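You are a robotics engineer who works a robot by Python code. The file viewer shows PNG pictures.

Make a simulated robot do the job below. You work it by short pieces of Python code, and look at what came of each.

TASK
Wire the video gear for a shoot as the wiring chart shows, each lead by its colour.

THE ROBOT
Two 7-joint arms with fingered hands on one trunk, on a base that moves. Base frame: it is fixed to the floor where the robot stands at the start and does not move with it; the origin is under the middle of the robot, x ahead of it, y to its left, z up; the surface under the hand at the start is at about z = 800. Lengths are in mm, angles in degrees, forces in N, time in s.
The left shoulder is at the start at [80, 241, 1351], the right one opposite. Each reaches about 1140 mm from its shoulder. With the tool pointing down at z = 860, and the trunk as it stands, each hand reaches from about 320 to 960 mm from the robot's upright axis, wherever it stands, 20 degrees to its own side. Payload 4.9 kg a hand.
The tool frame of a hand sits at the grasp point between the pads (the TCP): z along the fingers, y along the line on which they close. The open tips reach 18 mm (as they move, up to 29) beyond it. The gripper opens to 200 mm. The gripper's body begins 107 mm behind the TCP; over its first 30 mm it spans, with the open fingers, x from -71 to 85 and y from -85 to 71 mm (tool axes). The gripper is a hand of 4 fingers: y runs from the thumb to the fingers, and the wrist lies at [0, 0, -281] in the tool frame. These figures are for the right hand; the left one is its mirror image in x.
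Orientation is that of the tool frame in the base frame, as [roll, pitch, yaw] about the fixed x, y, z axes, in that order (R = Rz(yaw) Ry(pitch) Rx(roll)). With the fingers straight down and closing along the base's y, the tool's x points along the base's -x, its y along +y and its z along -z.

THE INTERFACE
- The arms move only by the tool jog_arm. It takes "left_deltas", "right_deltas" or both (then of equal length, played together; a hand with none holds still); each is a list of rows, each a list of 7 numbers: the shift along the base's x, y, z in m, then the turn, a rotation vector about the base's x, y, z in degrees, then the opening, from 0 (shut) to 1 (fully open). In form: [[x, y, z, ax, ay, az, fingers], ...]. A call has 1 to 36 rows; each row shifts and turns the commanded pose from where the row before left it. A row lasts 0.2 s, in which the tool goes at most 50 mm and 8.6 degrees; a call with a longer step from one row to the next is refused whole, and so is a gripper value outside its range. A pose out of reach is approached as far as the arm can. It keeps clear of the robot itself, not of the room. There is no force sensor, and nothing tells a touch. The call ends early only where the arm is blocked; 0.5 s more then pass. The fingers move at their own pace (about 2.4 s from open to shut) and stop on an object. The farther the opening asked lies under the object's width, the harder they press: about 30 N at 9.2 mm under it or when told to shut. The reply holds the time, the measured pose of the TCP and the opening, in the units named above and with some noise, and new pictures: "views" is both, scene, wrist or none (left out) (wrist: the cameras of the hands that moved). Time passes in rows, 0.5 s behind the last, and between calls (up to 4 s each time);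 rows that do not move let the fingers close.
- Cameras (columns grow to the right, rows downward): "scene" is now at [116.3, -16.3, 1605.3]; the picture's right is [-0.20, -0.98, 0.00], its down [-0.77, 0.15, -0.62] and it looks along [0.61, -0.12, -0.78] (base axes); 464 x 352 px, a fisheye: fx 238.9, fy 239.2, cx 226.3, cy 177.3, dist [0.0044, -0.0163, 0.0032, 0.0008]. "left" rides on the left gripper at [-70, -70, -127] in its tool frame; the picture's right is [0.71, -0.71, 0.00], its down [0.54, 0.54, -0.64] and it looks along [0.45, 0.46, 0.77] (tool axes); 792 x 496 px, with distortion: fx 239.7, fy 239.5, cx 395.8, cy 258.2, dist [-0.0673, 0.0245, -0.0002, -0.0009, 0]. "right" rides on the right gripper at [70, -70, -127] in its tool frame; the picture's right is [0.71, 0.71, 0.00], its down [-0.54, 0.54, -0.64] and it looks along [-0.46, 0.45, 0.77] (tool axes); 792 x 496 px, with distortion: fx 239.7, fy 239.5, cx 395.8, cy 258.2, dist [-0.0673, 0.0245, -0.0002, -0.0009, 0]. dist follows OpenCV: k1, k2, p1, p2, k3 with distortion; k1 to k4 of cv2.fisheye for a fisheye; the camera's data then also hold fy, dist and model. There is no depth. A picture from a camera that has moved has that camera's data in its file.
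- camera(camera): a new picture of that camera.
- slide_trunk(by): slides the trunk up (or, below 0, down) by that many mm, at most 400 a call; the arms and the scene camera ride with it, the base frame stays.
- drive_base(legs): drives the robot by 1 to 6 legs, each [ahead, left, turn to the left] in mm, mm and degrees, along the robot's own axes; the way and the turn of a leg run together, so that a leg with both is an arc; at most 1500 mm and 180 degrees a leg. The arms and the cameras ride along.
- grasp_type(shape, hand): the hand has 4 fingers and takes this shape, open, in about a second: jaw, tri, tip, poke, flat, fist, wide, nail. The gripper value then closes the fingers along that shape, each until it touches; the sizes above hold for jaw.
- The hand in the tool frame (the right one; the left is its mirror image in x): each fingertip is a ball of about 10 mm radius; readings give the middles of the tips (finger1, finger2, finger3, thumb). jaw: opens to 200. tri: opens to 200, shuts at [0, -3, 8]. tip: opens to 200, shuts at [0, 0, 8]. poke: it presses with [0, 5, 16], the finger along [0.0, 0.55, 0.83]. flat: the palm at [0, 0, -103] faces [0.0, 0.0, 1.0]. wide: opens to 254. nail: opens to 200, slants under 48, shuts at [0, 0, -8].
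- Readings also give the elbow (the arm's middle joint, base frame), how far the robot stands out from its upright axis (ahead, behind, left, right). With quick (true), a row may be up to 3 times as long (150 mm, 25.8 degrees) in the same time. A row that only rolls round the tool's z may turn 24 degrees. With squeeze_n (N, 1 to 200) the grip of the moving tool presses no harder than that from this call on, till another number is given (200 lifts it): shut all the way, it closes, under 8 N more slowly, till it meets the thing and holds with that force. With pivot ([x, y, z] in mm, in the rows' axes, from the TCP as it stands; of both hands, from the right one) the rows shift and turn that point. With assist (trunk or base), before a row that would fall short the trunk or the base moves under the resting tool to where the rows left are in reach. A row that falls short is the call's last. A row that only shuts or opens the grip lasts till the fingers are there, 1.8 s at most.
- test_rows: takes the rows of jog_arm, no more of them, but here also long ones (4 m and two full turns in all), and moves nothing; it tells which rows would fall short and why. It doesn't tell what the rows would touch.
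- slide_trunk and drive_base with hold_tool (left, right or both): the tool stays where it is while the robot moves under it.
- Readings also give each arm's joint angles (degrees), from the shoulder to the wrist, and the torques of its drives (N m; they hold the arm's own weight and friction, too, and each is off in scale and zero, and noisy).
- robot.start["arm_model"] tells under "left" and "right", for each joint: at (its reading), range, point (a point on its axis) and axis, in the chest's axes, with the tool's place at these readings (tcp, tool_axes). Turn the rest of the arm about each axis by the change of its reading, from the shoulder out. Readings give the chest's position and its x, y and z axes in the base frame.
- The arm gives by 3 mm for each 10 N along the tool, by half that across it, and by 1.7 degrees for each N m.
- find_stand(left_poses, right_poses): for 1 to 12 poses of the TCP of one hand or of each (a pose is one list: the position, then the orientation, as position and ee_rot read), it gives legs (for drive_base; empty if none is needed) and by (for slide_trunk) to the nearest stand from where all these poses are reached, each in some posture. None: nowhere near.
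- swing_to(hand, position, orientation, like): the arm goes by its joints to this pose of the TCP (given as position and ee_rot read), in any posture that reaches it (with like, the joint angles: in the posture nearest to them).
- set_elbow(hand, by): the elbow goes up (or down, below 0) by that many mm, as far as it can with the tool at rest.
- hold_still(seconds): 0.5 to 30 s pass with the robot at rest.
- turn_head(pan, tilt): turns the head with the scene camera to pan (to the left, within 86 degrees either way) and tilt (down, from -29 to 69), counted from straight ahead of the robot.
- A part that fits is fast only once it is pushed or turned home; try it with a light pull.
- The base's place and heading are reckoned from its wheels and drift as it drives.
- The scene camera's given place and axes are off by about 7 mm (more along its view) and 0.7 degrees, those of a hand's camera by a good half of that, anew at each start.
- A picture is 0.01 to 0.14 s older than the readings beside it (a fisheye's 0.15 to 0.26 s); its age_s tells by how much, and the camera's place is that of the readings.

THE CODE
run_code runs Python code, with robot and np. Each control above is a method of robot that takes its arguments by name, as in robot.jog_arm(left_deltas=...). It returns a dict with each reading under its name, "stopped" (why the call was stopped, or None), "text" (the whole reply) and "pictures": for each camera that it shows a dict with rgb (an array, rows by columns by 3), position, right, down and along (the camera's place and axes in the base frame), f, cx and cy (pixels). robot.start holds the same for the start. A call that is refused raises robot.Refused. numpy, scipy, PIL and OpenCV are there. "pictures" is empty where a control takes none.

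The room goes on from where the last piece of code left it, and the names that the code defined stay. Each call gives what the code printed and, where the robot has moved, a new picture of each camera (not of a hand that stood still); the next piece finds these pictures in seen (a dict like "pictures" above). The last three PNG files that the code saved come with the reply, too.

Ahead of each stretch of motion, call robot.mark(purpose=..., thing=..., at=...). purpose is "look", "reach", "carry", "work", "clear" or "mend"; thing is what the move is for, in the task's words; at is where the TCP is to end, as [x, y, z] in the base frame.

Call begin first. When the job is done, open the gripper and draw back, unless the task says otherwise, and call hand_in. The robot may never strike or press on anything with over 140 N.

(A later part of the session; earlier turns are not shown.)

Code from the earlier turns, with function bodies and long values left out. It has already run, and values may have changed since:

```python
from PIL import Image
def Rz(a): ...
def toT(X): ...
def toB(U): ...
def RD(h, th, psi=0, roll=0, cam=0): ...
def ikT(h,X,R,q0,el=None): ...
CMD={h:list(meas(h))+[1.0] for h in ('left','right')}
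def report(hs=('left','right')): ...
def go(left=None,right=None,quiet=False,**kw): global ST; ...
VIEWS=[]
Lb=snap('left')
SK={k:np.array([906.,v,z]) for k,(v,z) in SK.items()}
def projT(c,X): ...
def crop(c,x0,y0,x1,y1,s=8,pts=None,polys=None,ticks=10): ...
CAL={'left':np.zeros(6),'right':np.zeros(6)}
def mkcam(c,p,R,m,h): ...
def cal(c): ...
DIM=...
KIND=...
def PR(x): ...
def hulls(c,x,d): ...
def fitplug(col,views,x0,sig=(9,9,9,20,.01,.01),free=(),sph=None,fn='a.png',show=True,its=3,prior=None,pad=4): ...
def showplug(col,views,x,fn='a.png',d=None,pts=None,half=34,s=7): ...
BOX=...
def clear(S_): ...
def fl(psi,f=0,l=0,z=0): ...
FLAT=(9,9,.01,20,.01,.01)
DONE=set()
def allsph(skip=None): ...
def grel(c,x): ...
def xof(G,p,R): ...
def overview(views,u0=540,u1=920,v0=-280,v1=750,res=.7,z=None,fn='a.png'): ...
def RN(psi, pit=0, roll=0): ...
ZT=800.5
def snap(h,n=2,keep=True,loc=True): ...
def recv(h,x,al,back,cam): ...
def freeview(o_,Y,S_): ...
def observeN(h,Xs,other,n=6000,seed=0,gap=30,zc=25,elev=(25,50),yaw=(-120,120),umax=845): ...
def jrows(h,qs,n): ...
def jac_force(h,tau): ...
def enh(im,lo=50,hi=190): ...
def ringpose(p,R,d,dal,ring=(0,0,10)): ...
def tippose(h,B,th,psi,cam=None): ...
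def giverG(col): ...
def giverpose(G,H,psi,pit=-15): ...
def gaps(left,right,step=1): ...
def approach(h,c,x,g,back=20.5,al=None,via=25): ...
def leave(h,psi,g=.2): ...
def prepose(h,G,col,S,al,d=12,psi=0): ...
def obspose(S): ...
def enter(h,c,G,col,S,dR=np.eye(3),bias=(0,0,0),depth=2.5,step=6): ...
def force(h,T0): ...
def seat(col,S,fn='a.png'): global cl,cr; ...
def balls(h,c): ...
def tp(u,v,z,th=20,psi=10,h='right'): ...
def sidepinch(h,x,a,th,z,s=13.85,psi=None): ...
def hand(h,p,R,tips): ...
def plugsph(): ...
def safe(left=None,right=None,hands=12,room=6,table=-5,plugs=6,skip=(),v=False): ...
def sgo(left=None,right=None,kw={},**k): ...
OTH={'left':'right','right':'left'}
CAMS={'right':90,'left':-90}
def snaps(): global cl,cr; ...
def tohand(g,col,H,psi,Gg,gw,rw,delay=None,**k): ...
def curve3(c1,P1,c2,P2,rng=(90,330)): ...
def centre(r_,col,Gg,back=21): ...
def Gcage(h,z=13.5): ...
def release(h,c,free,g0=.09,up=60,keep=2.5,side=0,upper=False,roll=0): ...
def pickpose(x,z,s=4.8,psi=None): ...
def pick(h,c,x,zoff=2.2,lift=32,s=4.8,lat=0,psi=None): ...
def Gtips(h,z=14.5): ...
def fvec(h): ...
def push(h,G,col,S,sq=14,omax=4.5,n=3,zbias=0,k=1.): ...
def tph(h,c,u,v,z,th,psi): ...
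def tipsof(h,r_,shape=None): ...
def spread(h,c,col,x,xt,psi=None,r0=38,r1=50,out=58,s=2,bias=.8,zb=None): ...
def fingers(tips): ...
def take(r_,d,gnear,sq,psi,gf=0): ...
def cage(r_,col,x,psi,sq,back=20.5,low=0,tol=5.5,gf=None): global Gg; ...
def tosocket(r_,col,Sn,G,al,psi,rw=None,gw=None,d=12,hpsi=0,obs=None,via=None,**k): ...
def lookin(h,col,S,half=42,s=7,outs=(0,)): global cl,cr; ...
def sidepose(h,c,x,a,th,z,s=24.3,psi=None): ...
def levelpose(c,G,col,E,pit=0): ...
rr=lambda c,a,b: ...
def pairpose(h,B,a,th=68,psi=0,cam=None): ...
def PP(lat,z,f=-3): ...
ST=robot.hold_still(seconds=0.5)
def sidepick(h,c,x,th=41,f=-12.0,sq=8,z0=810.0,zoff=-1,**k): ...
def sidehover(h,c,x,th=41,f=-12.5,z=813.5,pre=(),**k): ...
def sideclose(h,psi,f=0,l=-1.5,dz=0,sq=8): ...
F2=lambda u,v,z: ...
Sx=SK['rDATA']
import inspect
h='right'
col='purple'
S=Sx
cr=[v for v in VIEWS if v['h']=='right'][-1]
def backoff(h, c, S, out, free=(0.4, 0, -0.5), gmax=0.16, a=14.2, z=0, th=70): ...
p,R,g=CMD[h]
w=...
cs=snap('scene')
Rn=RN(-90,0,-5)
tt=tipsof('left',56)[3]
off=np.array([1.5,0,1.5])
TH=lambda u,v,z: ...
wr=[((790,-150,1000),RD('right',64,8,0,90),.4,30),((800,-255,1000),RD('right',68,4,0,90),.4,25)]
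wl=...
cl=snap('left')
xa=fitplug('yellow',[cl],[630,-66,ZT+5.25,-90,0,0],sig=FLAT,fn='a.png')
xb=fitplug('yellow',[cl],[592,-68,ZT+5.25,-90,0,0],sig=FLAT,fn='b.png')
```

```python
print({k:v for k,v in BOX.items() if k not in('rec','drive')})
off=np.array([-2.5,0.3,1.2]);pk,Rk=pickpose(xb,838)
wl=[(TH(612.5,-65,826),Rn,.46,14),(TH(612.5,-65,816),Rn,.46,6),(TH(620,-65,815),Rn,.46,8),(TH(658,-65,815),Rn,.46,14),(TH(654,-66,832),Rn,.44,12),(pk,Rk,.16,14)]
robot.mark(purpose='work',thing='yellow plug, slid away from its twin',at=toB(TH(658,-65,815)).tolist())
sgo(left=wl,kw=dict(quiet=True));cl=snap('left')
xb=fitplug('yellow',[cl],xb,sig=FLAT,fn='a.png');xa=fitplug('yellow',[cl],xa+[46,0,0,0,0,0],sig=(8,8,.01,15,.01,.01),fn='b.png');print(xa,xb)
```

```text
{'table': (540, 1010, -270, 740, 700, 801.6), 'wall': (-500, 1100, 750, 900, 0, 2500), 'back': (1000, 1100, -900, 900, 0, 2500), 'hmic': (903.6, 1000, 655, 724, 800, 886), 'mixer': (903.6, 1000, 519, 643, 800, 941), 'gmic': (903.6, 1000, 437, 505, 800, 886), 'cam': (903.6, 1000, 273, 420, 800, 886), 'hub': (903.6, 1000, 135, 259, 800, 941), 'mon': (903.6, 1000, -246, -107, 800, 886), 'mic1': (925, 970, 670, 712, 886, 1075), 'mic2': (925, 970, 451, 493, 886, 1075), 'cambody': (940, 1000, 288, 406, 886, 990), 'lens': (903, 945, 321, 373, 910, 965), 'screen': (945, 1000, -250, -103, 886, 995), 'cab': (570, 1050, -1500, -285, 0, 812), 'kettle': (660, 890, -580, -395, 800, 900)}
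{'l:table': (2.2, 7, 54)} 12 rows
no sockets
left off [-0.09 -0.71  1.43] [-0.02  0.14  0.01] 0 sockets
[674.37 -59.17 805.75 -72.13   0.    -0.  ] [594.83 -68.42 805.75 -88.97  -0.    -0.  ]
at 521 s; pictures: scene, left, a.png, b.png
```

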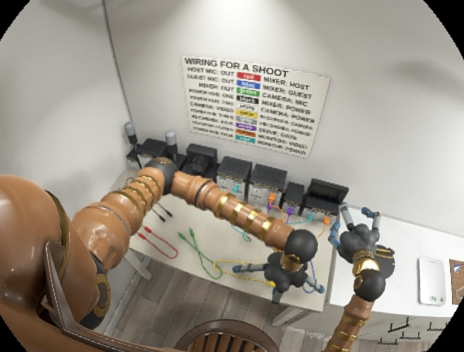

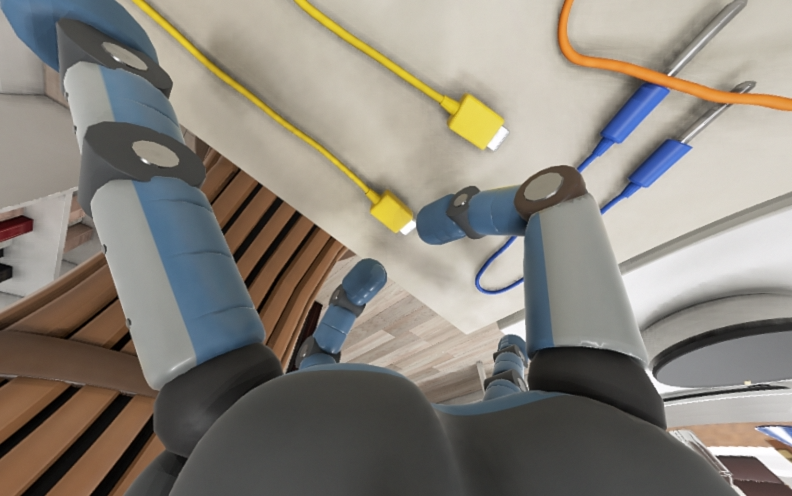

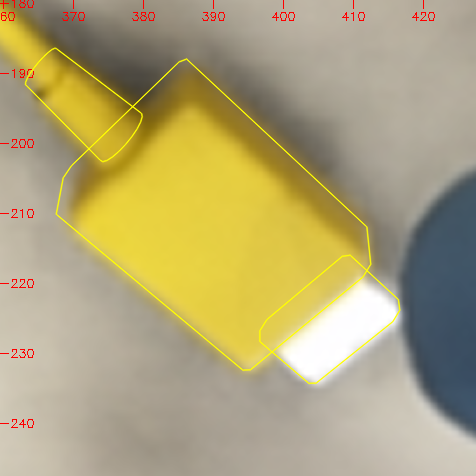

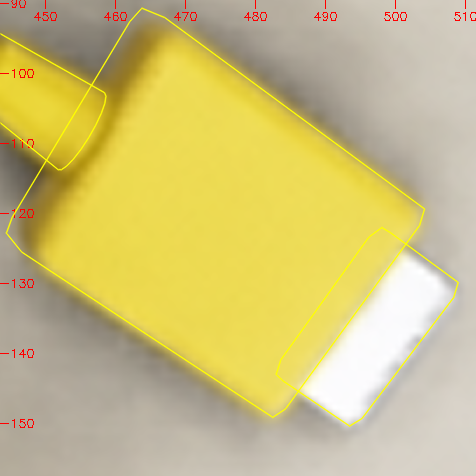

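```python
X=np.array([[597,140,804.]]);cand=[]
for i,v in enumerate(VIEWS):
    if v['h']=='scene': continue
    c=cal(v);o_=toT(c['position']);uv=projT(c,np.r_[X,X+[1,0,0],X+[0,1,0]])
    if toB(X[0])@c['along']-c['position']@c['along']>20 and 25<uv[0,0]<767 and 25<uv[0,1]<471:
        sc=abs(np.linalg.det(uv[1:]-uv[0]))**.5;fr=freeview(o_,X[0],v['sph'][:72]) if 'sph' in v else 0
        if fr>8: cand.append((sc,i))
cand.sort(reverse=True);print(len(VIEWS),[(round(a,2),i) for a,i in cand[:40]])
sel=[];[sel.append(i) for a,i in cand if all(abs(i-j)>12 for j in sel) and len(sel)<3]
ims=[]
for i in sel+[max(i for a,i in cand)]:
    c=cal(VIEWS[i]);m=projT(c,X)[0].astype(int);m=np.clip(m,[45,45],[746,450]);ims.append(crop(c,m[0]-45,m[1]-45,m[0]+45,m[1]+45,6))
print(sel);Image.fromarray(np.vstack([np.hstack(ims[:2]),np.hstack(ims[2:])])).save('a.png')
```

```text
318 [(np.float64(2.04), 257), (np.float64(1.84), 163), (np.float64(1.31), 90), (np.float64(1.1), 147), (np.float64(1.06), 45), (np.float64(1.06), 43), (np.float64(0.99), 241), (np.float64(0.98), 182), (np.float64(0.93), 34), (np.float64(0.92), 189), (np.float64(0.92), 191), (np.float64(0.92), 193), (np.float64(0.88), 49), (np.float64(0.88), 46), (np.float64(0.87), 44), (np.float64(0.87), 42), (np.float64(0.86), 279), (np.float64(0.81), 83), (np.float64(0.79), 245), (np.float64(0.78), 247), (np.float64(0.78), 218), (np.float64(0.74), 85), (np.float64(0.69), 249), (np.float64(0.67), 315), (np.float64(0.66), 243), (np.float64(0.64), 251), (np.float64(0.64), 254), (np.float64(0.64), 255), (np.float64(0.64), 253), (np.float64(0.64), 71), (np.float64(0.64), 67), (np.float64(0.63), 75), (np.float64(0.63), 77), (np.float64(0.63), 69), (np.float64(0.63), 56), (np.float64(0.63), 79), (np.float64(0.63), 73), (np.float64(0.63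), 54), (np.float64(0.61), 202), (np.float64(0.61), 238)]
[257, 163, 90]
at 521 s; pictures: a.png
```

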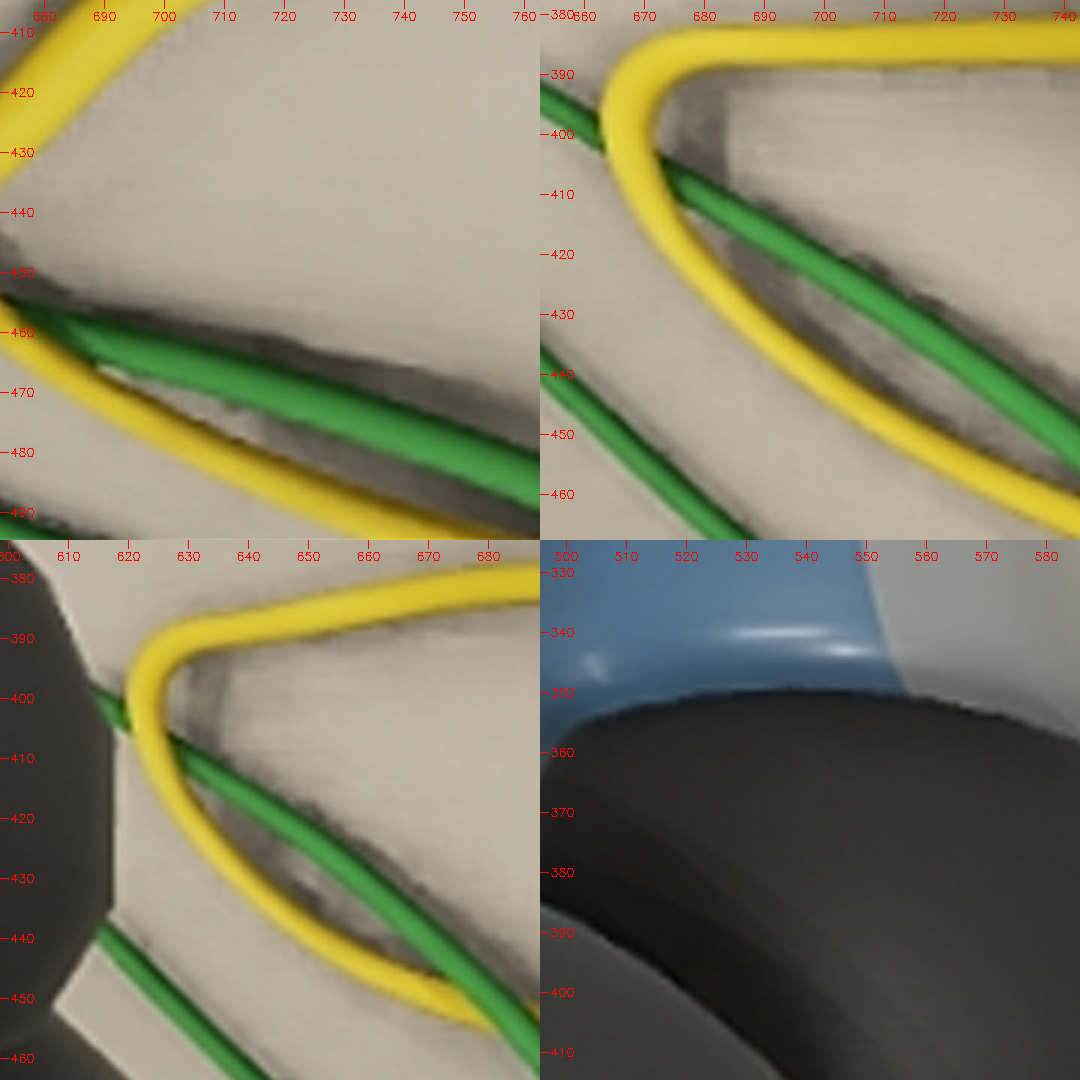

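```python
pk,Rk=pickpose(xa,836)
robot.mark(purpose='reach',thing='yellow plug',at=toB(pickpose(xa,802)[0]).tolist())
sgo(left=[((pk+CMD['left'][0])/2+[0,0,8],None,.16,20),(pk,Rk,.16,14)],kw=dict(quiet=True));cl=snap('left')
xa=fitplug('yellow',[cl],xa,sig=FLAT,fn='a.png');print(xa);W=9.7
```

```text
{} 7 rows
no sockets
left off [-1.42  0.61  2.56] [ 0.27  0.46 -0.3 ] 0 sockets
[674.04 -59.04 805.75 -72.52   0.    -0.  ]
at 523 s; pictures: scene, left, a.png
```

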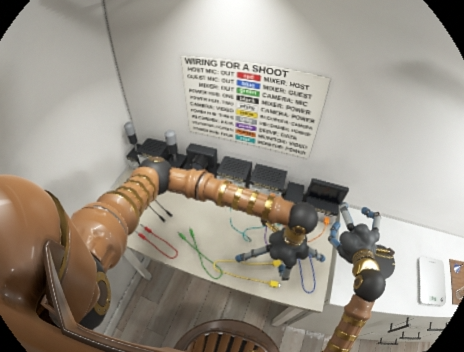

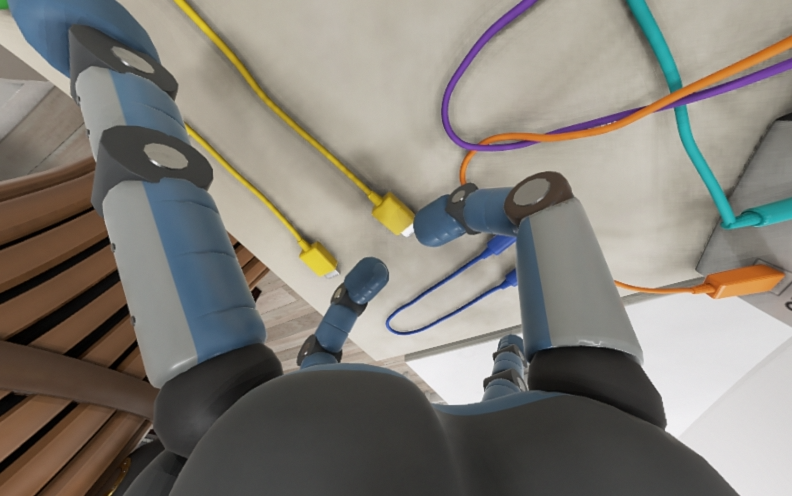

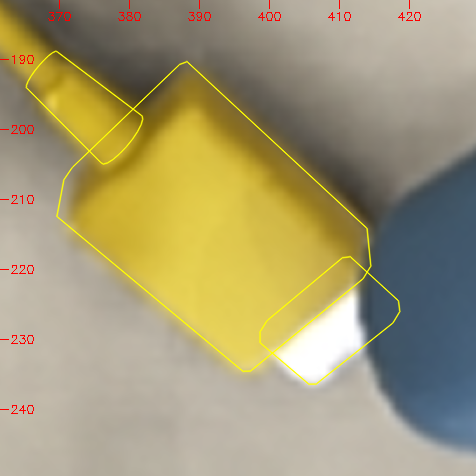

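```python
c0=cal(cl);Image.fromarray(crop(c0,672,180,792,320,7,polys=hulls(c0,np.r_[SK['moVIDEO']-[13.85,0,0],0,0,0],DIM['hdmi'])[:1]+hulls(c0,np.r_[SK['moPOWER']-[13.85,0,0],0,0,0],DIM['dc'])[:1],ticks=20)).save('b.png')
print(pick('left',cl,xa,zoff=2.0));cl=snap('left');Gg=giverG('yellow');showplug('yellow',[cl],xof(Gg,*cl['tcp']),'a.png',half=40,s=8);
```

```text
gap 16.8 [[-121.8, 0.3, 3.2], [0.2, 17.6, -7.9], [121.6, -0.2, 2.8], [0.5, -17.0, -7.6]]
14.600000000000001
no sockets
left off [-0.67 -0.97  1.92] [ 0.24  0.29 -0.23] 0 sockets
at 527 s; pictures: scene, left, b.png, a.png
```

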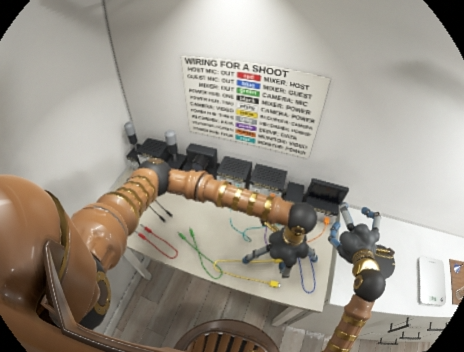

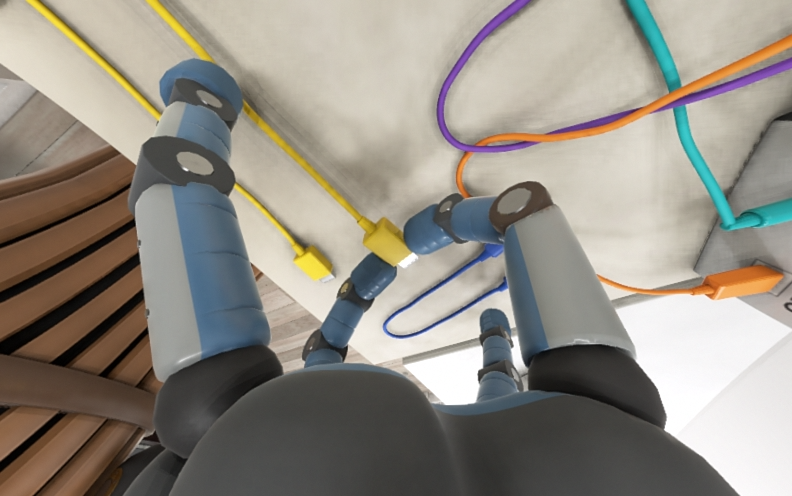

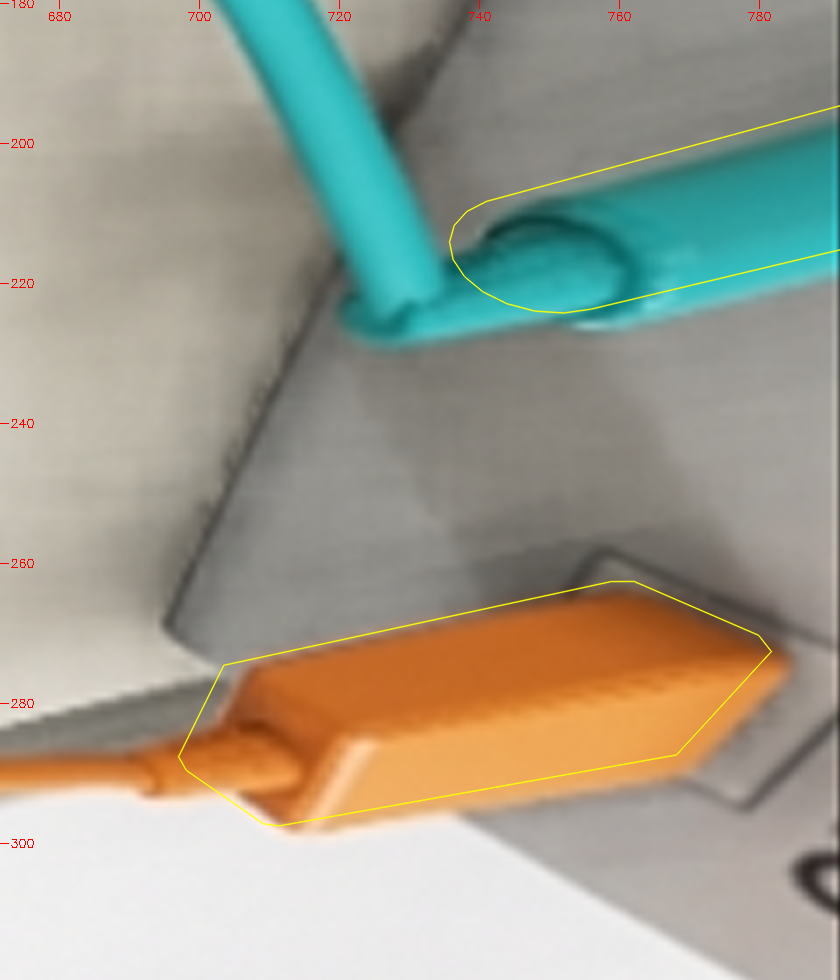

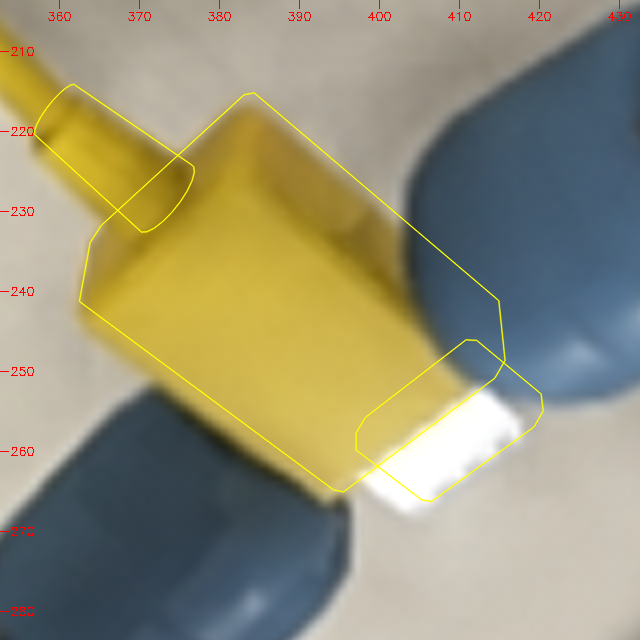

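```python
def tohand1(g,col,H,psi,Gg,gw,rw,side=0,delay=0,**k):
    # the giver goes to the hand-over place, the receiver to a waiting place behind it (side: mm to its own side)
    r_=OTH[g];pg,Rg=giverpose(Gg,H,psi);xh=np.r_[H,psi,-15,0];pr,Rr=recv(r_,xh,15,20.5,CAMS[r_])
    wg=gw+[(pg+[0,0,22],RN(psi,-11),0,32,8.4),(pg,Rg,0,12,8)];s_=1 if r_=='left' else -1
    wr=rw+[(pr-108*Rr[:,2]+fl(psi,0,s_*side,-55),RD(r_,76,psi,0,CAMS[r_]),.4,26,6)]
    for t in range(6):
        w={g:wg,r_:[(None,None,None)]*(delay+2*t)+wr}
        try: safe(**w,**k);break
        except RuntimeError as e:
            if t==5 or 'hands' not in str(e): raise
    robot.mark(purpose='carry',thing=col+' plug, to the other hand',at=toB(pg).tolist())
    go(**w,squeeze_n=8,quiet=True);C=snaps();x0=xof(Gg,*C[g]['tcp']);print(ST[g+'_finger_gap'])
    return x0
H=np.array([785,200,1010.]);psi=28;p=CMD['left'][0]
xh=tohand1('left','yellow',H,psi,Gg,[(p+[0,0,30],None,0,12),(p+[8,25,135],RN(-52),0,28),((735,80,1030),RN(-15,-8),0,26),((797,200,1058),RN(22,-10),0,24)],[((740,-110,965),RD('right',70,16,0,90),.4,28,5)],side=70,delay=9,hands=10)
showplug('yellow',[cl,cr],xh,'a.png',half=40,s=7);
```

```text
{'l:hub': (20.8, 21, 36), 'b:hands': (17.9, 22, 0, 43)} 23 rows
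left off [ 0.51 -0.51  0.92] [-0.17  0.09 -0.19] 6 sockets
right off [ 2.89  1.86 -0.21] [-0.1  -0.14 -0.01] 7 sockets
16.0
at 537 s; pictures: scene, right, left, a.png
```

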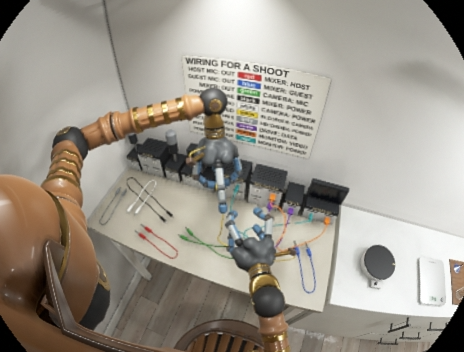

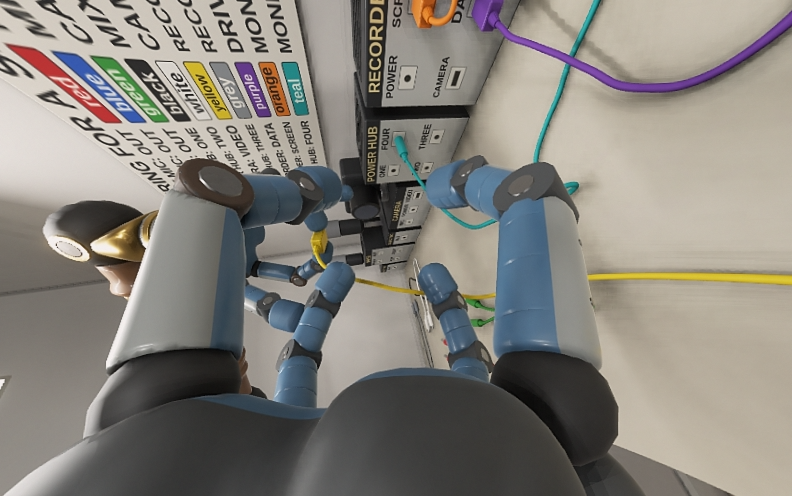

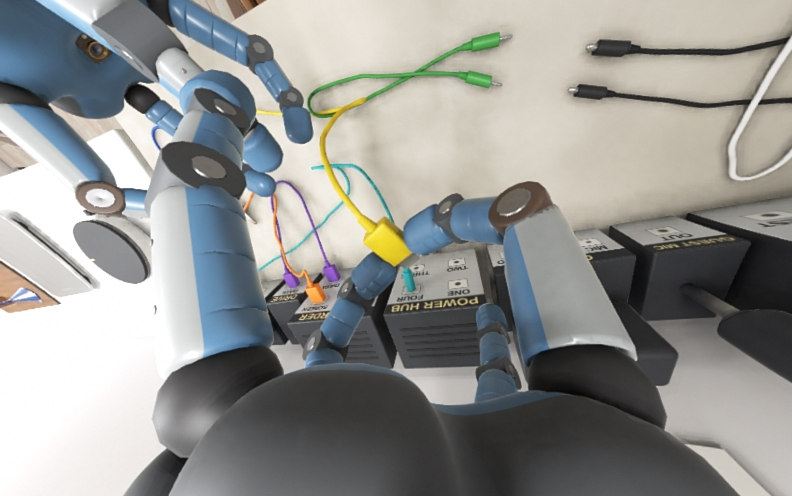

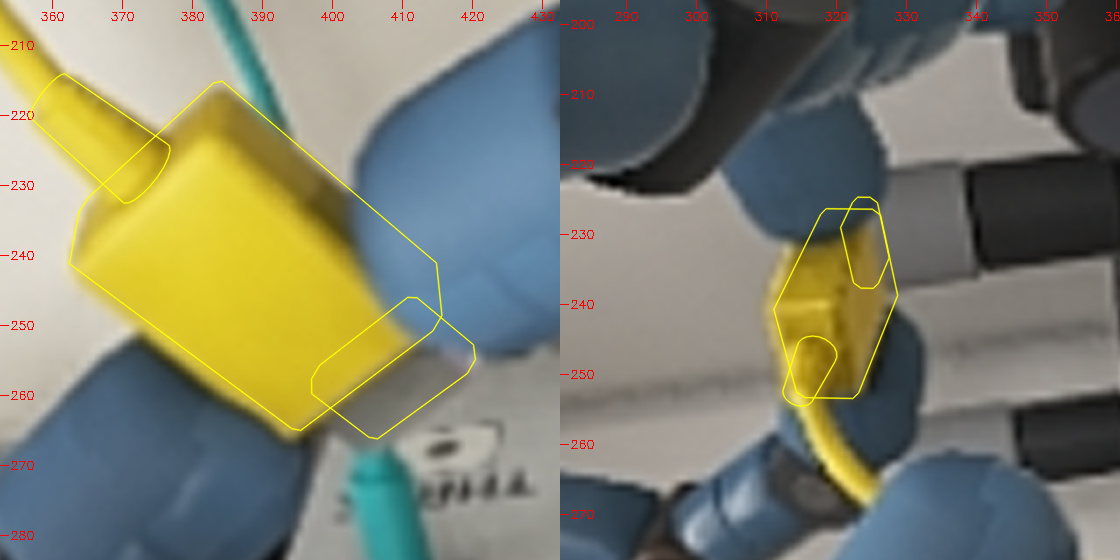

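```python
Y=curve3(cr,[(316,253),(325,267),(356,281),(375,286),(395,290),(418,293)],cl,[(360,218),(338,190),(325,160),(323,138),(333,115),(360,101)])
print(np.c_[(Y[:,:3]-xh[:3])@Rz(psi),Y[:,3]].round(1))
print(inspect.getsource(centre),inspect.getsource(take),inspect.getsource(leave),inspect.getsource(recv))
```

```text
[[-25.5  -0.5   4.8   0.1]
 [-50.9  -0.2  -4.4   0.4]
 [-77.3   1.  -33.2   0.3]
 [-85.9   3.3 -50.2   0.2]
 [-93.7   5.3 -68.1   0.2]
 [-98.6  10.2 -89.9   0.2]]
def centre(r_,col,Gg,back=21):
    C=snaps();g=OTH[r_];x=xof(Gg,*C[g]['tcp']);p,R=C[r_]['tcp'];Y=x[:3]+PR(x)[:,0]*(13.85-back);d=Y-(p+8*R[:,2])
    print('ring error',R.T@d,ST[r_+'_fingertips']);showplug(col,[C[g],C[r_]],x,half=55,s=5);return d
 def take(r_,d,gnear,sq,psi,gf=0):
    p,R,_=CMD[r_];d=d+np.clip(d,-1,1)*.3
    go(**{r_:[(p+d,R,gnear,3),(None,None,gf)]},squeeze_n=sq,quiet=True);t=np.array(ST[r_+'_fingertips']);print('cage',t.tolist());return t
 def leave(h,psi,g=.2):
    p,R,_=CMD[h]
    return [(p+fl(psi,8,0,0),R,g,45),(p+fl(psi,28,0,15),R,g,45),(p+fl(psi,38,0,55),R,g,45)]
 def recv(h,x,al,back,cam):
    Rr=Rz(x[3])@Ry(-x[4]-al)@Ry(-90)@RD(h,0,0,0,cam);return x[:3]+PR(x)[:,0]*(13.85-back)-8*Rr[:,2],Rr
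at 537 s; pictures: none, as the robot has not moved
```

```python
def behind(r_,col,xh,psi,back=110,drop=52,**k):
    pr,Rr=recv(r_,np.r_[xh[:3],psi,-15,0],15,20.5,CAMS[r_]);g=OTH[r_]
    robot.mark(purpose='reach',thing=col+' plug, from the other hand',at=toB(pr).tolist())
    sgo(**{r_:[(pr-back*Rr[:,2]+[0,0,-drop],RD(r_,77,psi,0,CAMS[r_]),.4,24,6),(pr-70*Rr[:,2],Rr,.4,22,4.7)]},kw=dict(quiet=True),hands=8,**k);C=snaps()
    x=fitplug(col,[C[g],C[r_]],xof(Gg,*C[g]['tcp']),sig=(2.5,2,2,5,5,4 if DIM[KIND[col]]['box'] else .01),sph=allsph(g)[:72],fn='a.png');print('plug',x,'in giver',grel(C[g],x)[0],ST[g+'_finger_gap'])
    return x
xh=behind('right','yellow',xh,psi)
```

```text
{'b:hands': (7.6, 0, 0, 41)} 6 rows
Traceback (most recent call last):
  File "code296", line 7, in <module>
    xh=behind('right','yellow',xh,psi)
  File "code296", line 4, in behind
    sgo(**{r_:[(pr-back*Rr[:,2]+[0,0,-drop],RD(r_,77,psi,0,CAMS[r_]),.4,24,6),(pr-70*Rr[:,2],Rr,.4,22,4.7)]},kw=dict(quiet=True),hands=8,**k);C=snaps()
    ~~~^^^^^^^^^^^^^^^^^^^^^^^^^^^^^^^^^^^^^^^^^^^^^^^^^^^^^^^^^^^^^^^^^^^^^^^^^^^^^^^^^^^^^^^^^^^^^^^^^^^^^^^^^^^^^^^^^^^^^^^^^^^^^^^^^^^^^^
  File "code151", line 35, in sgo
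    safe(left,right,**k);return go(left=left,right=right,**kw)
    ~~~~^^^^^^^^^^^^^^^^
  File "code151", line 33, in safe
    if bad: raise RuntimeError(str(bad))
            ^^^^^^^^^^^^^^^^^^^^^^^^^^^^
RuntimeError: {('b', 'hands'): (7.6, 0, 0, 41)}
at 538 s; pictures: scene
```

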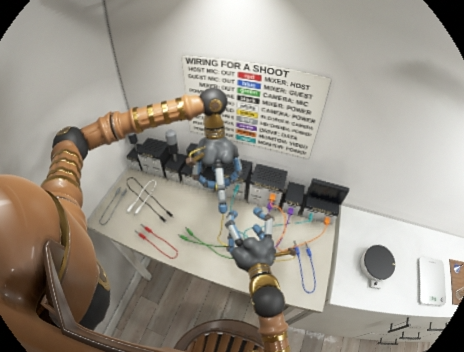

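```python
def behind(r_,col,xh,psi,back=110,drop=64,**k):
    pr,Rr=recv(r_,np.r_[xh[:3],psi,-15,0],15,20.5,CAMS[r_]);g=OTH[r_];p1=pr-back*Rr[:,2]+[0,0,-drop];p0=CMD[r_][0]
    robot.mark(purpose='reach',thing=col+' plug, from the other hand',at=toB(pr).tolist())
    sgo(**{r_:[(np.r_[(.75*p0+.25*p1)[:2],p1[2]],None,.4,20),(p1,RD(r_,77,psi,0,CAMS[r_]),.4,24,6),(pr-70*Rr[:,2],Rr,.4,22,4.7)]},kw=dict(quiet=True),hands=8,**k);C=snaps()
    x=fitplug(col,[C[g],C[r_]],xof(Gg,*C[g]['tcp']),sig=(2.5,2,2,5,5,4 if DIM[KIND[col]]['box'] else .01),sph=allsph(g)[:72],fn='a.png');print('plug',x,'in giver',grel(C[g],x)[0],ST[g+'_finger_gap'])
    return x
xh=behind('right','yellow',xh,psi)
```

```text
{'b:hands': (16.5, 0, 0, 41)} 8 rows
left off [ 0.17 -1.39  1.02] [-0.17  0.11 -0.21] 6 sockets
right off [1.93 2.86 0.39] [-0.18  0.21 -0.08] 3 sockets
plug [ 785.44  198.55 1012.44   27.98  -10.36   -1.87] in giver [-9.22  0.22 -4.39] 16.0
at 541 s; pictures: scene, right, a.png
```

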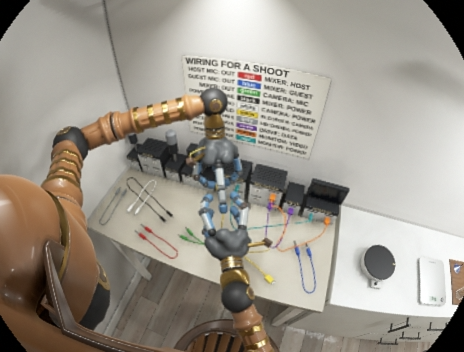

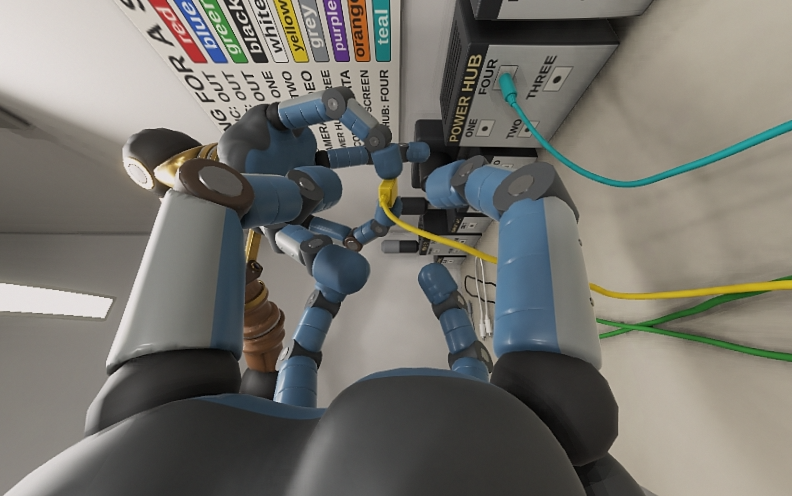

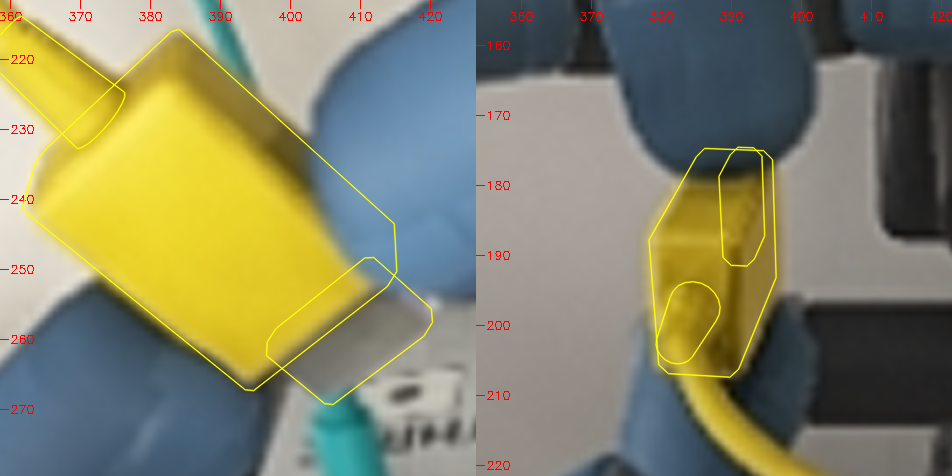

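```python
cage('right','yellow',xh+[0,0,.8,0,2,0],psi,7,back=22,gf=0)
C=snaps();showplug('yellow',[cl,cr],xof(Gg,*cl['tcp']),fn='b.png',half=50,s=6);
```

```text
{'b:hands': (8.0, 4, 21, 0)} 5 rows
left off [ 0.05 -1.36  1.14] [-0.18  0.11 -0.22] 6 sockets
right off [2.14 2.72 0.1 ] [-0.06  0.18 -0.09] 4 sockets
ring error [-0.54 -0.08  1.28] [[24.9, -0.3, 6.9], [-0.1, 24.6, 6.5], [-25.1, -0.7, 6.9], [0.2, -27.0, 7.5]]
cage [[18.1, 0.8, 7.9], [1.7, 18.5, 7.5], [-17.2, -0.3, 7.3], [0.3, -17.4, 6.8]]
[18.1 18.6 17.2 17.4] 18.4
left off [-0.08 -1.22  1.58] [-0.17  0.06 -0.2 ] 6 sockets
right off [ 3.51  2.32 -0.03] [-0.14  0.31 -0.14] 4 sockets
at 545 s; pictures: scene, right, a.png, b.png
```

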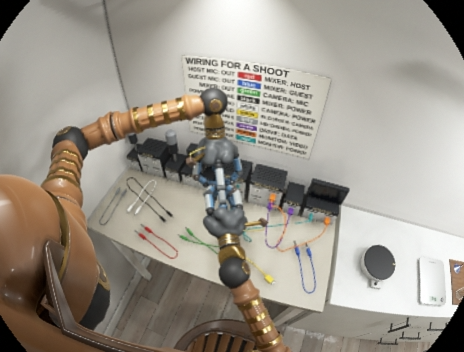

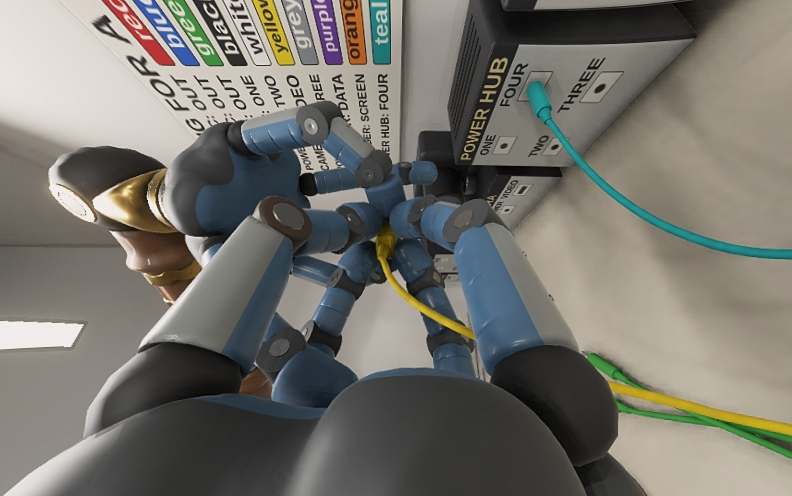

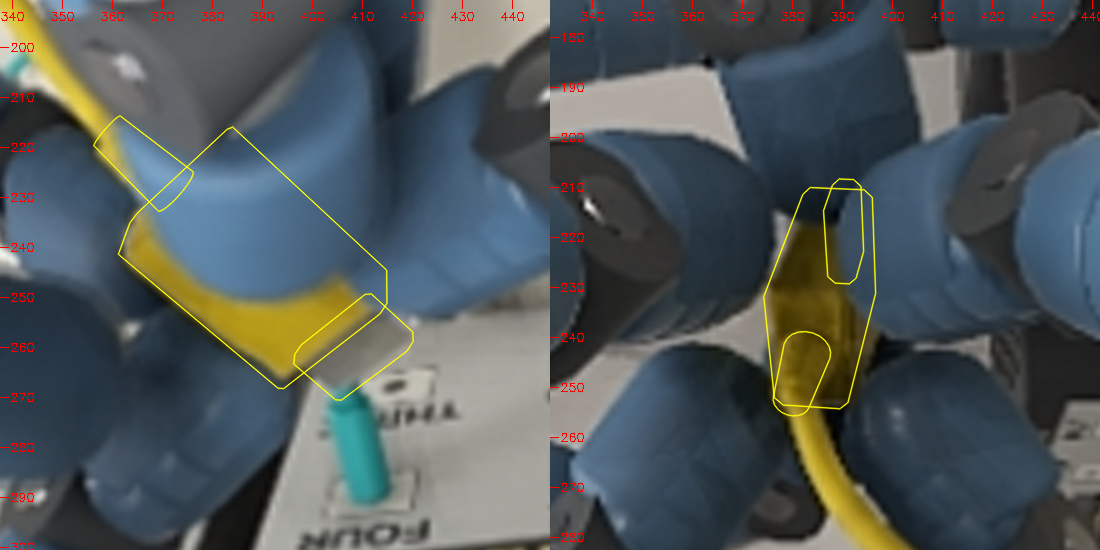

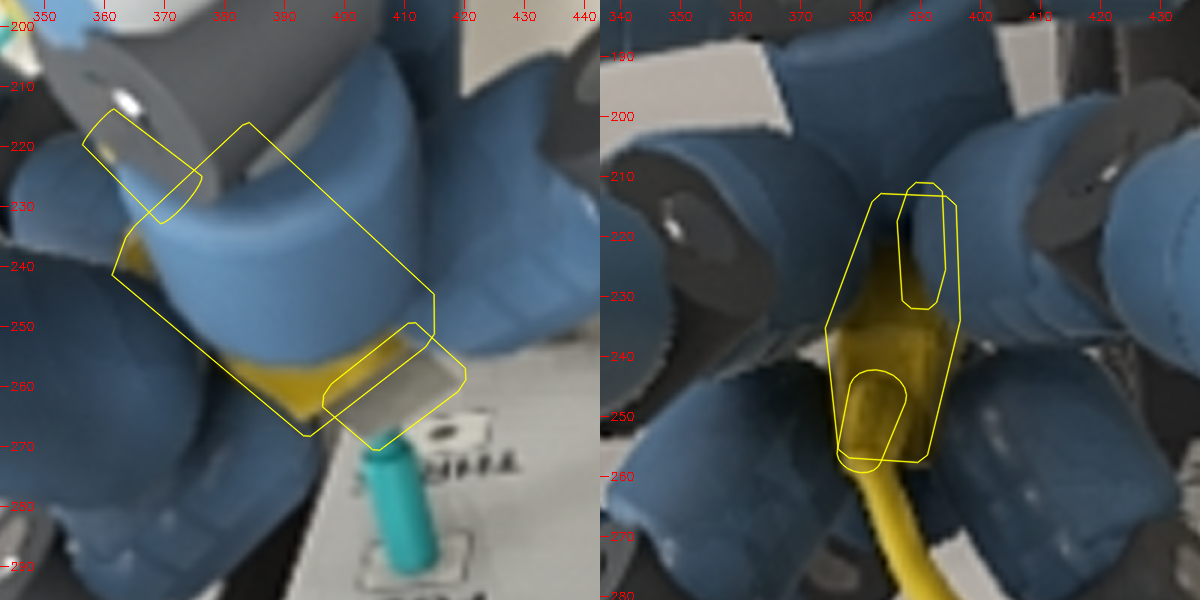

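```python
Gc=Gtips('right',15.5);Sx=SK['cVIDEO'];pe,Re_=prepose('right',Gc,'yellow',Sx,13,8)
oth=hand('right',pe,Re_,tipsof('right',16));g0=CMD['left'][2];CMD['left'][2]=.2
pL,RL=observeN('left',[Sx+[-2,0,0],Sx+[-8,9,0],Sx+[-20,10,4]],oth,yaw=(-100,60));CMD['left'][2]=g0
print(pL,pL-Sx);q,e,pts=ikT('left',pL,RL,np.array(ST['left_joint angles']),ST['left_elbow'][2]);print(q,e,pts)
c=mkcam(Lb,*obspose(Sx),CAL['left'],'left');print(toT(c['position'])-Sx)
```

```text
2.3147008483550815 [-165.75  102.95   68.8   -89.6    30.    -21.34] (np.float64(7.142441064628905), array([721.09,  55.05]), np.float64(27.829753370790442), array([844.78, 510.48, 954.99]))
[736.83 401.94 908.04] [-167.75  102.95   68.8 ]
[  74.31   80.23 -107.45   91.    113.78  -86.26 -171.56] 0.0003242630505053276 [[ 295.71  220.73 1460.91]
 [ 295.86  220.53 1350.61]
 [ 332.48  347.53 1327.55]
 [ 455.48  630.83 1261.75]
 [ 586.08  626.15 1215.99]
 [ 838.18  533.38 1134.43]
 [ 812.9   500.59 1077.99]]
[-65.02 229.25 198.4 ]
at 545 s; pictures: none, as the robot has not moved
```

```python
CMD['left'][2]=.2;cands=[]
for ym in (-80,-65,-45):
    pL,RL=observeN('left',[Sx+[-2,0,0],Sx+[-8,9,0],Sx+[-20,10,4]],oth,yaw=(ym,60),n=4000)
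    q,e,pts=ikT('left',pL,RL,np.array(ST['left_joint angles']),ST['left_elbow'][2]);print(pL-Sx,q,e,pts[3]);cands.append((pL,RL))
CMD['left'][2]=g0;print([j['range'] for j in robot.start['arm_model']['left']['joints']] if 'joints' in robot.start['arm_model']['left'] else robot.start['arm_model']['left'].keys())
```

```text
1.9379213923616643 [-148.38   60.    139.06  -63.26   21.66  -45.  ] (np.float64(5.718038656177981), array([720.73,  58.12]), np.float64(36.950793861703445), array([840.65, 493.02, 992.46]))
[-150.38   60.    139.06] [  67.09   79.73 -102.18   83.73  124.99  -98.58 -144.91] 0.00017266829287179524 [ 506.62  607.04 1261.63]
2.018957944146738 [-151.1    76.16  127.14  -65.     28.11  -45.  ] (np.float64(6.583456624170161), array([718.64,  52.3 ]), np.float64(31.308404359045973), array([841.51, 507.47, 971.38]))
[-153.1    76.16  127.14] [  67.94   79.98 -104.99   80.64  128.1   -97.73 -154.9 ] 0.00028069132608768204 [ 500.45  610.32 1261.59]
0.9454206742870244 [-154.87   60.    129.78  -45.     30.    -45.  ] (np.float64(5.004155535342338), array([628.53,  93.51]), np.float64(28.395651122461192), array([786.98, 514.2 , 971.32]))
[-156.87   60.    129.78] [  78.19   80.16 -106.5    91.04  132.24  -82.03 -143.27] 0.00017574066460699617 [ 427.53  640.63 1261.76]
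dict_keys(['at', 'range', 'point', 'axis', 'slides', 'tcp', 'tool_axes'])
at 545 s; pictures: none, as the robot has not moved
```

```python
pL,RL=cands[1];p0=CMD['left'][0]+fl(psi,38,0,55)
rw=[(None,None,None)]*5+[((785,255,990),RD('right',86,16,0,90),None,18,4),((805,299,915),RD('right',77,3,0,90),None,22,5)]
gw=[(p0+[-8,25,22],RN(20,-10),None,22),((785,370,1110),RN(-10,0,-8),None,30),((760,450,1080),RN(-45,15,-28),None,26),(pL+[0,45,40],RN(-60,25,-42),None,20),(pL,RL,None,15)]
x=tosocket('right','yellow','cVIDEO',Gc,13,psi,rw=rw,gw=gw,d=9,via=[-24,0,14],obs=(pL,RL));T0=np.array(ST['right_joint torques'])
```

```text
cage [[17.2, 1.6, 7.1], [1.8, 17.7, 7.8], [-17.2, -0.6, 7.1], [-0.5, -15.9, 7.6]]
{'r:table': (-3.2, 21, 30)} 22 rows
left pos [751.92 374.85 966.9 ] err [ 0.44 -0.3   0.51] rot [-0.06  0.16 -0.29] gap 39.3 q [  69.9   71.2  -94.1   81.7  118.5 -105.8 -149.2] el [ 484.36  600.12 1204.6 ]
right pos [860.86 300.9  852.  ] err [1.51 1.98 3.66] rot [-0.32 -0.29 -0.25] gap 16.9 q [-32.9  31.3 -52.7  65.4 -53.5 -78.5 -43.5] el [ 486.67 -101.25  984.2 ]
left off [-0.21  0.43 -0.41] [-0.04  0.17 -0.3 ] 4 sockets
right off [2.09 1.51 2.45] [-0.24 -0.22 -0.1 ] 6 sockets
plug [876.41 300.45 846.67  -0.15 -12.78  -0.24] pin-socket [-6.87  1.41  2.6 ]
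[[12.6, -1.2, 5.2], [1.1, 17.8, 8.2], [-15.0, -2.6, 5.6], [0.4, -13.5, 5.2]] [-0.24, 39.67, 5.65, 13.43, -2.91, 0.24, -0.5]
at 551 s; pictures: scene, right, left, a.png
```

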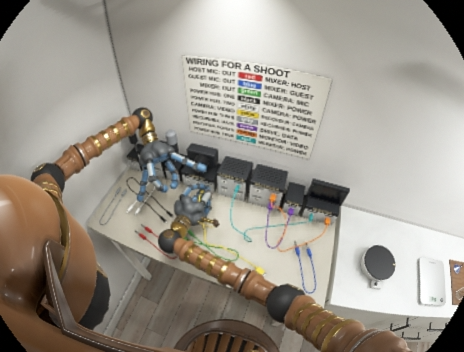

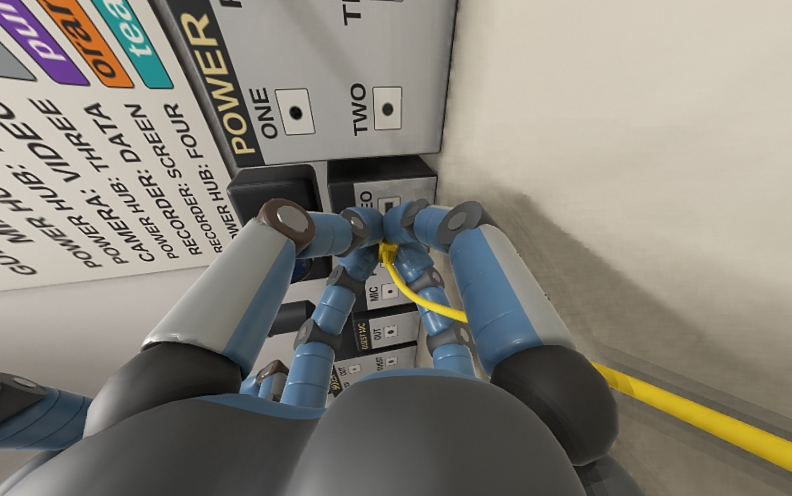

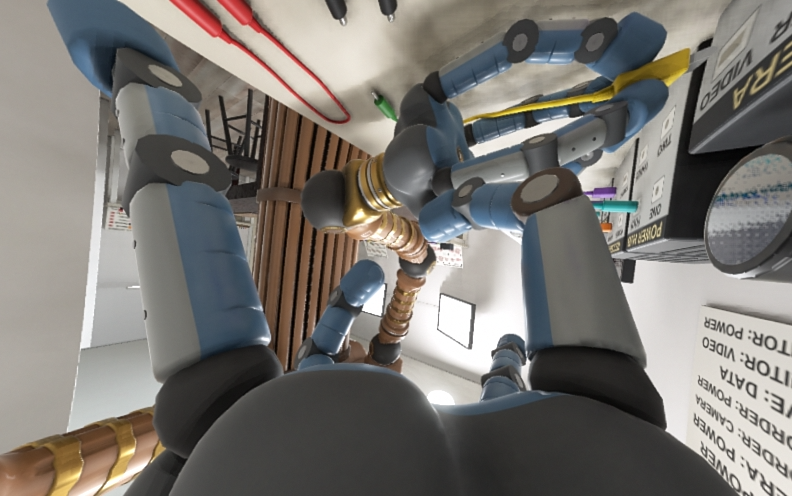

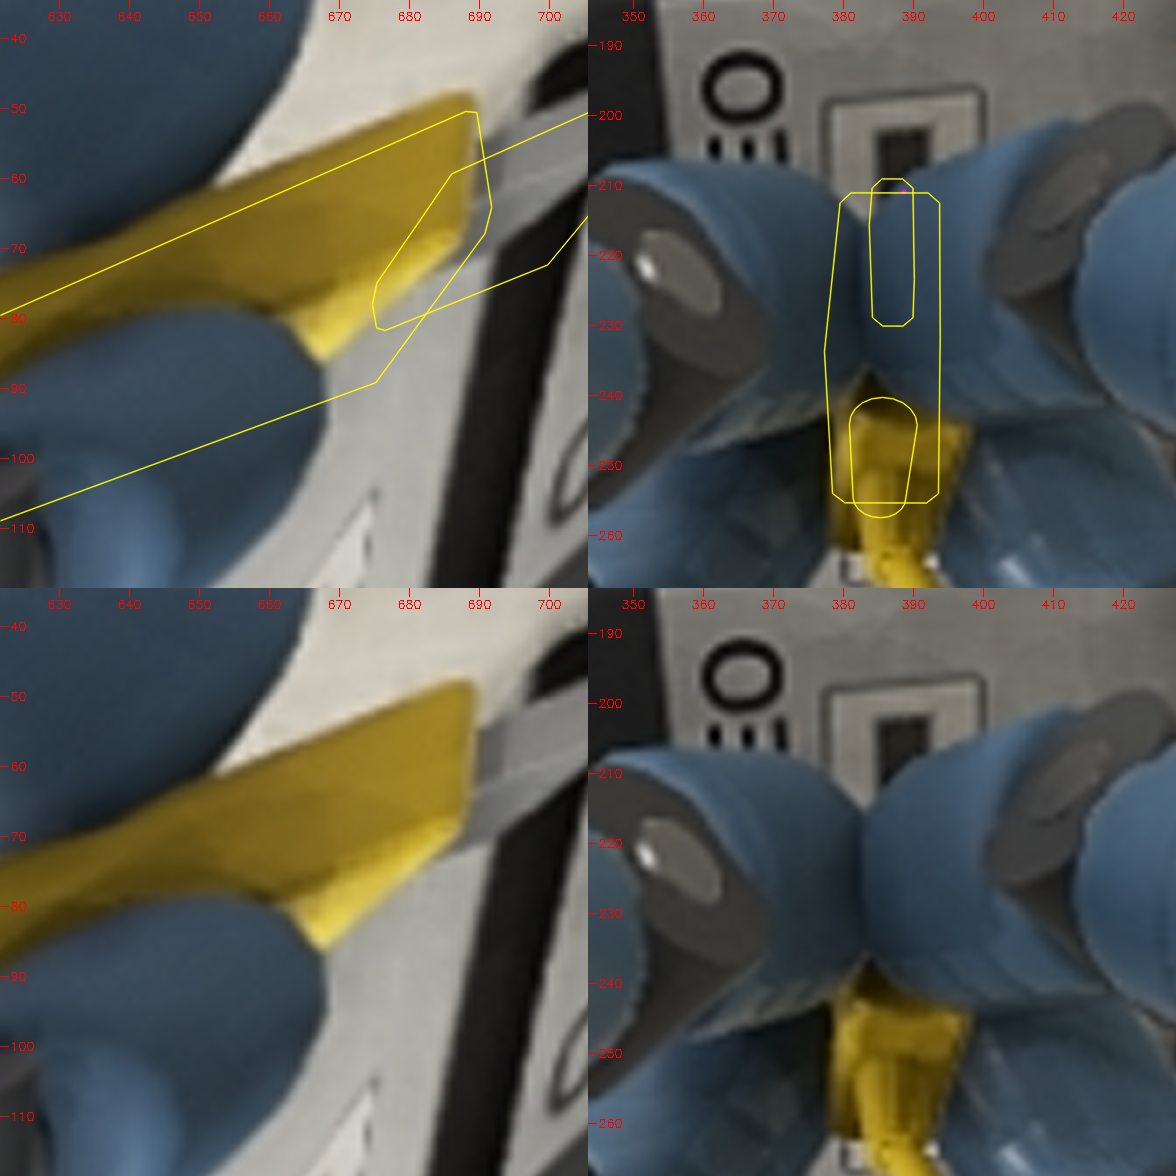

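```python
def zoomin(h,col,S,G,hl=48,hr=36,s=7):
    global cl,cr
    x=xof(G,*(cr if h=='right' else cl)['tcp']);own,oth=(cr,cl) if h=='right' else (cl,cr);ims=[]
    for c,hh,m_ in((oth,hl,x[:3]+PR(x)[:,0]*8),(own,hr,x[:3]-PR(x)[:,0]*8)):
        c=cal(c);m=projT(c,m_)[0].astype(int);k=int(round(s*hl/hh));im=enh(crop(c,m[0]-hh,m[1]-hh,m[0]+hh,m[1]+hh,k,pts=projT(c,np.array([S]))),10,200);ims.append(im)
    Hh_=max(i.shape[0] for i in ims);Image.fromarray(np.hstack([np.pad(i,((0,Hh_-i.shape[0]),(0,0),(0,0))) for i in ims])).save('a.png')
c=cal(cl);Image.fromarray(np.hstack([enh(crop(c,580,20,750,120,6,pts=projT(c,np.array([Sx]))),10,210),enh(crop(cal(cr),360,220,420,280,10),5,170)])).save('a.png')
print(clear(hand('right',*cr['tcp'],tipsof('right',15))),DIM['hdmi'])
```

```text
{'table': (np.float64(3.848988089851673), 30), 'wall': (np.float64(389.76997078516155), 78), 'back': (np.float64(118.38725800157033), 36), 'hmic': (np.float64(307.7383043547525), 48), 'mixer': (np.float64(177.1258723709909), 48), 'gmic': (np.float64(105.73768705321478), 48), 'cam': (np.float64(21.987258001570353), 36), 'hub': (np.float64(33.235039815681944), 57), 'rec': (np.float64(141.05121991122502), 66), 'drive': (np.float64(260.3417977009062), 80), 'mon': (np.float64(330.110547844554), 80), 'mic1': (np.float64(327.23011965557464), 48), 'mic2': (np.float64(129.21072621294627), 48), 'cambody': (np.float64(63.40670921617132), 36), 'lens': (np.float64(41.97876752657615), 41), 'screen': (np.float64(349.1976387912544), 80), 'cab': (np.float64(466.74710303398484), 80), 'kettle': (np.float64(571.820667701416), 80)} {'L': 27.7, 'W': 19.4, 'H': 10.5, 'tl': 8, 'tw': 14, 'th': 4.5, 'box': 1}
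at 551 s; pictures: a.png
```

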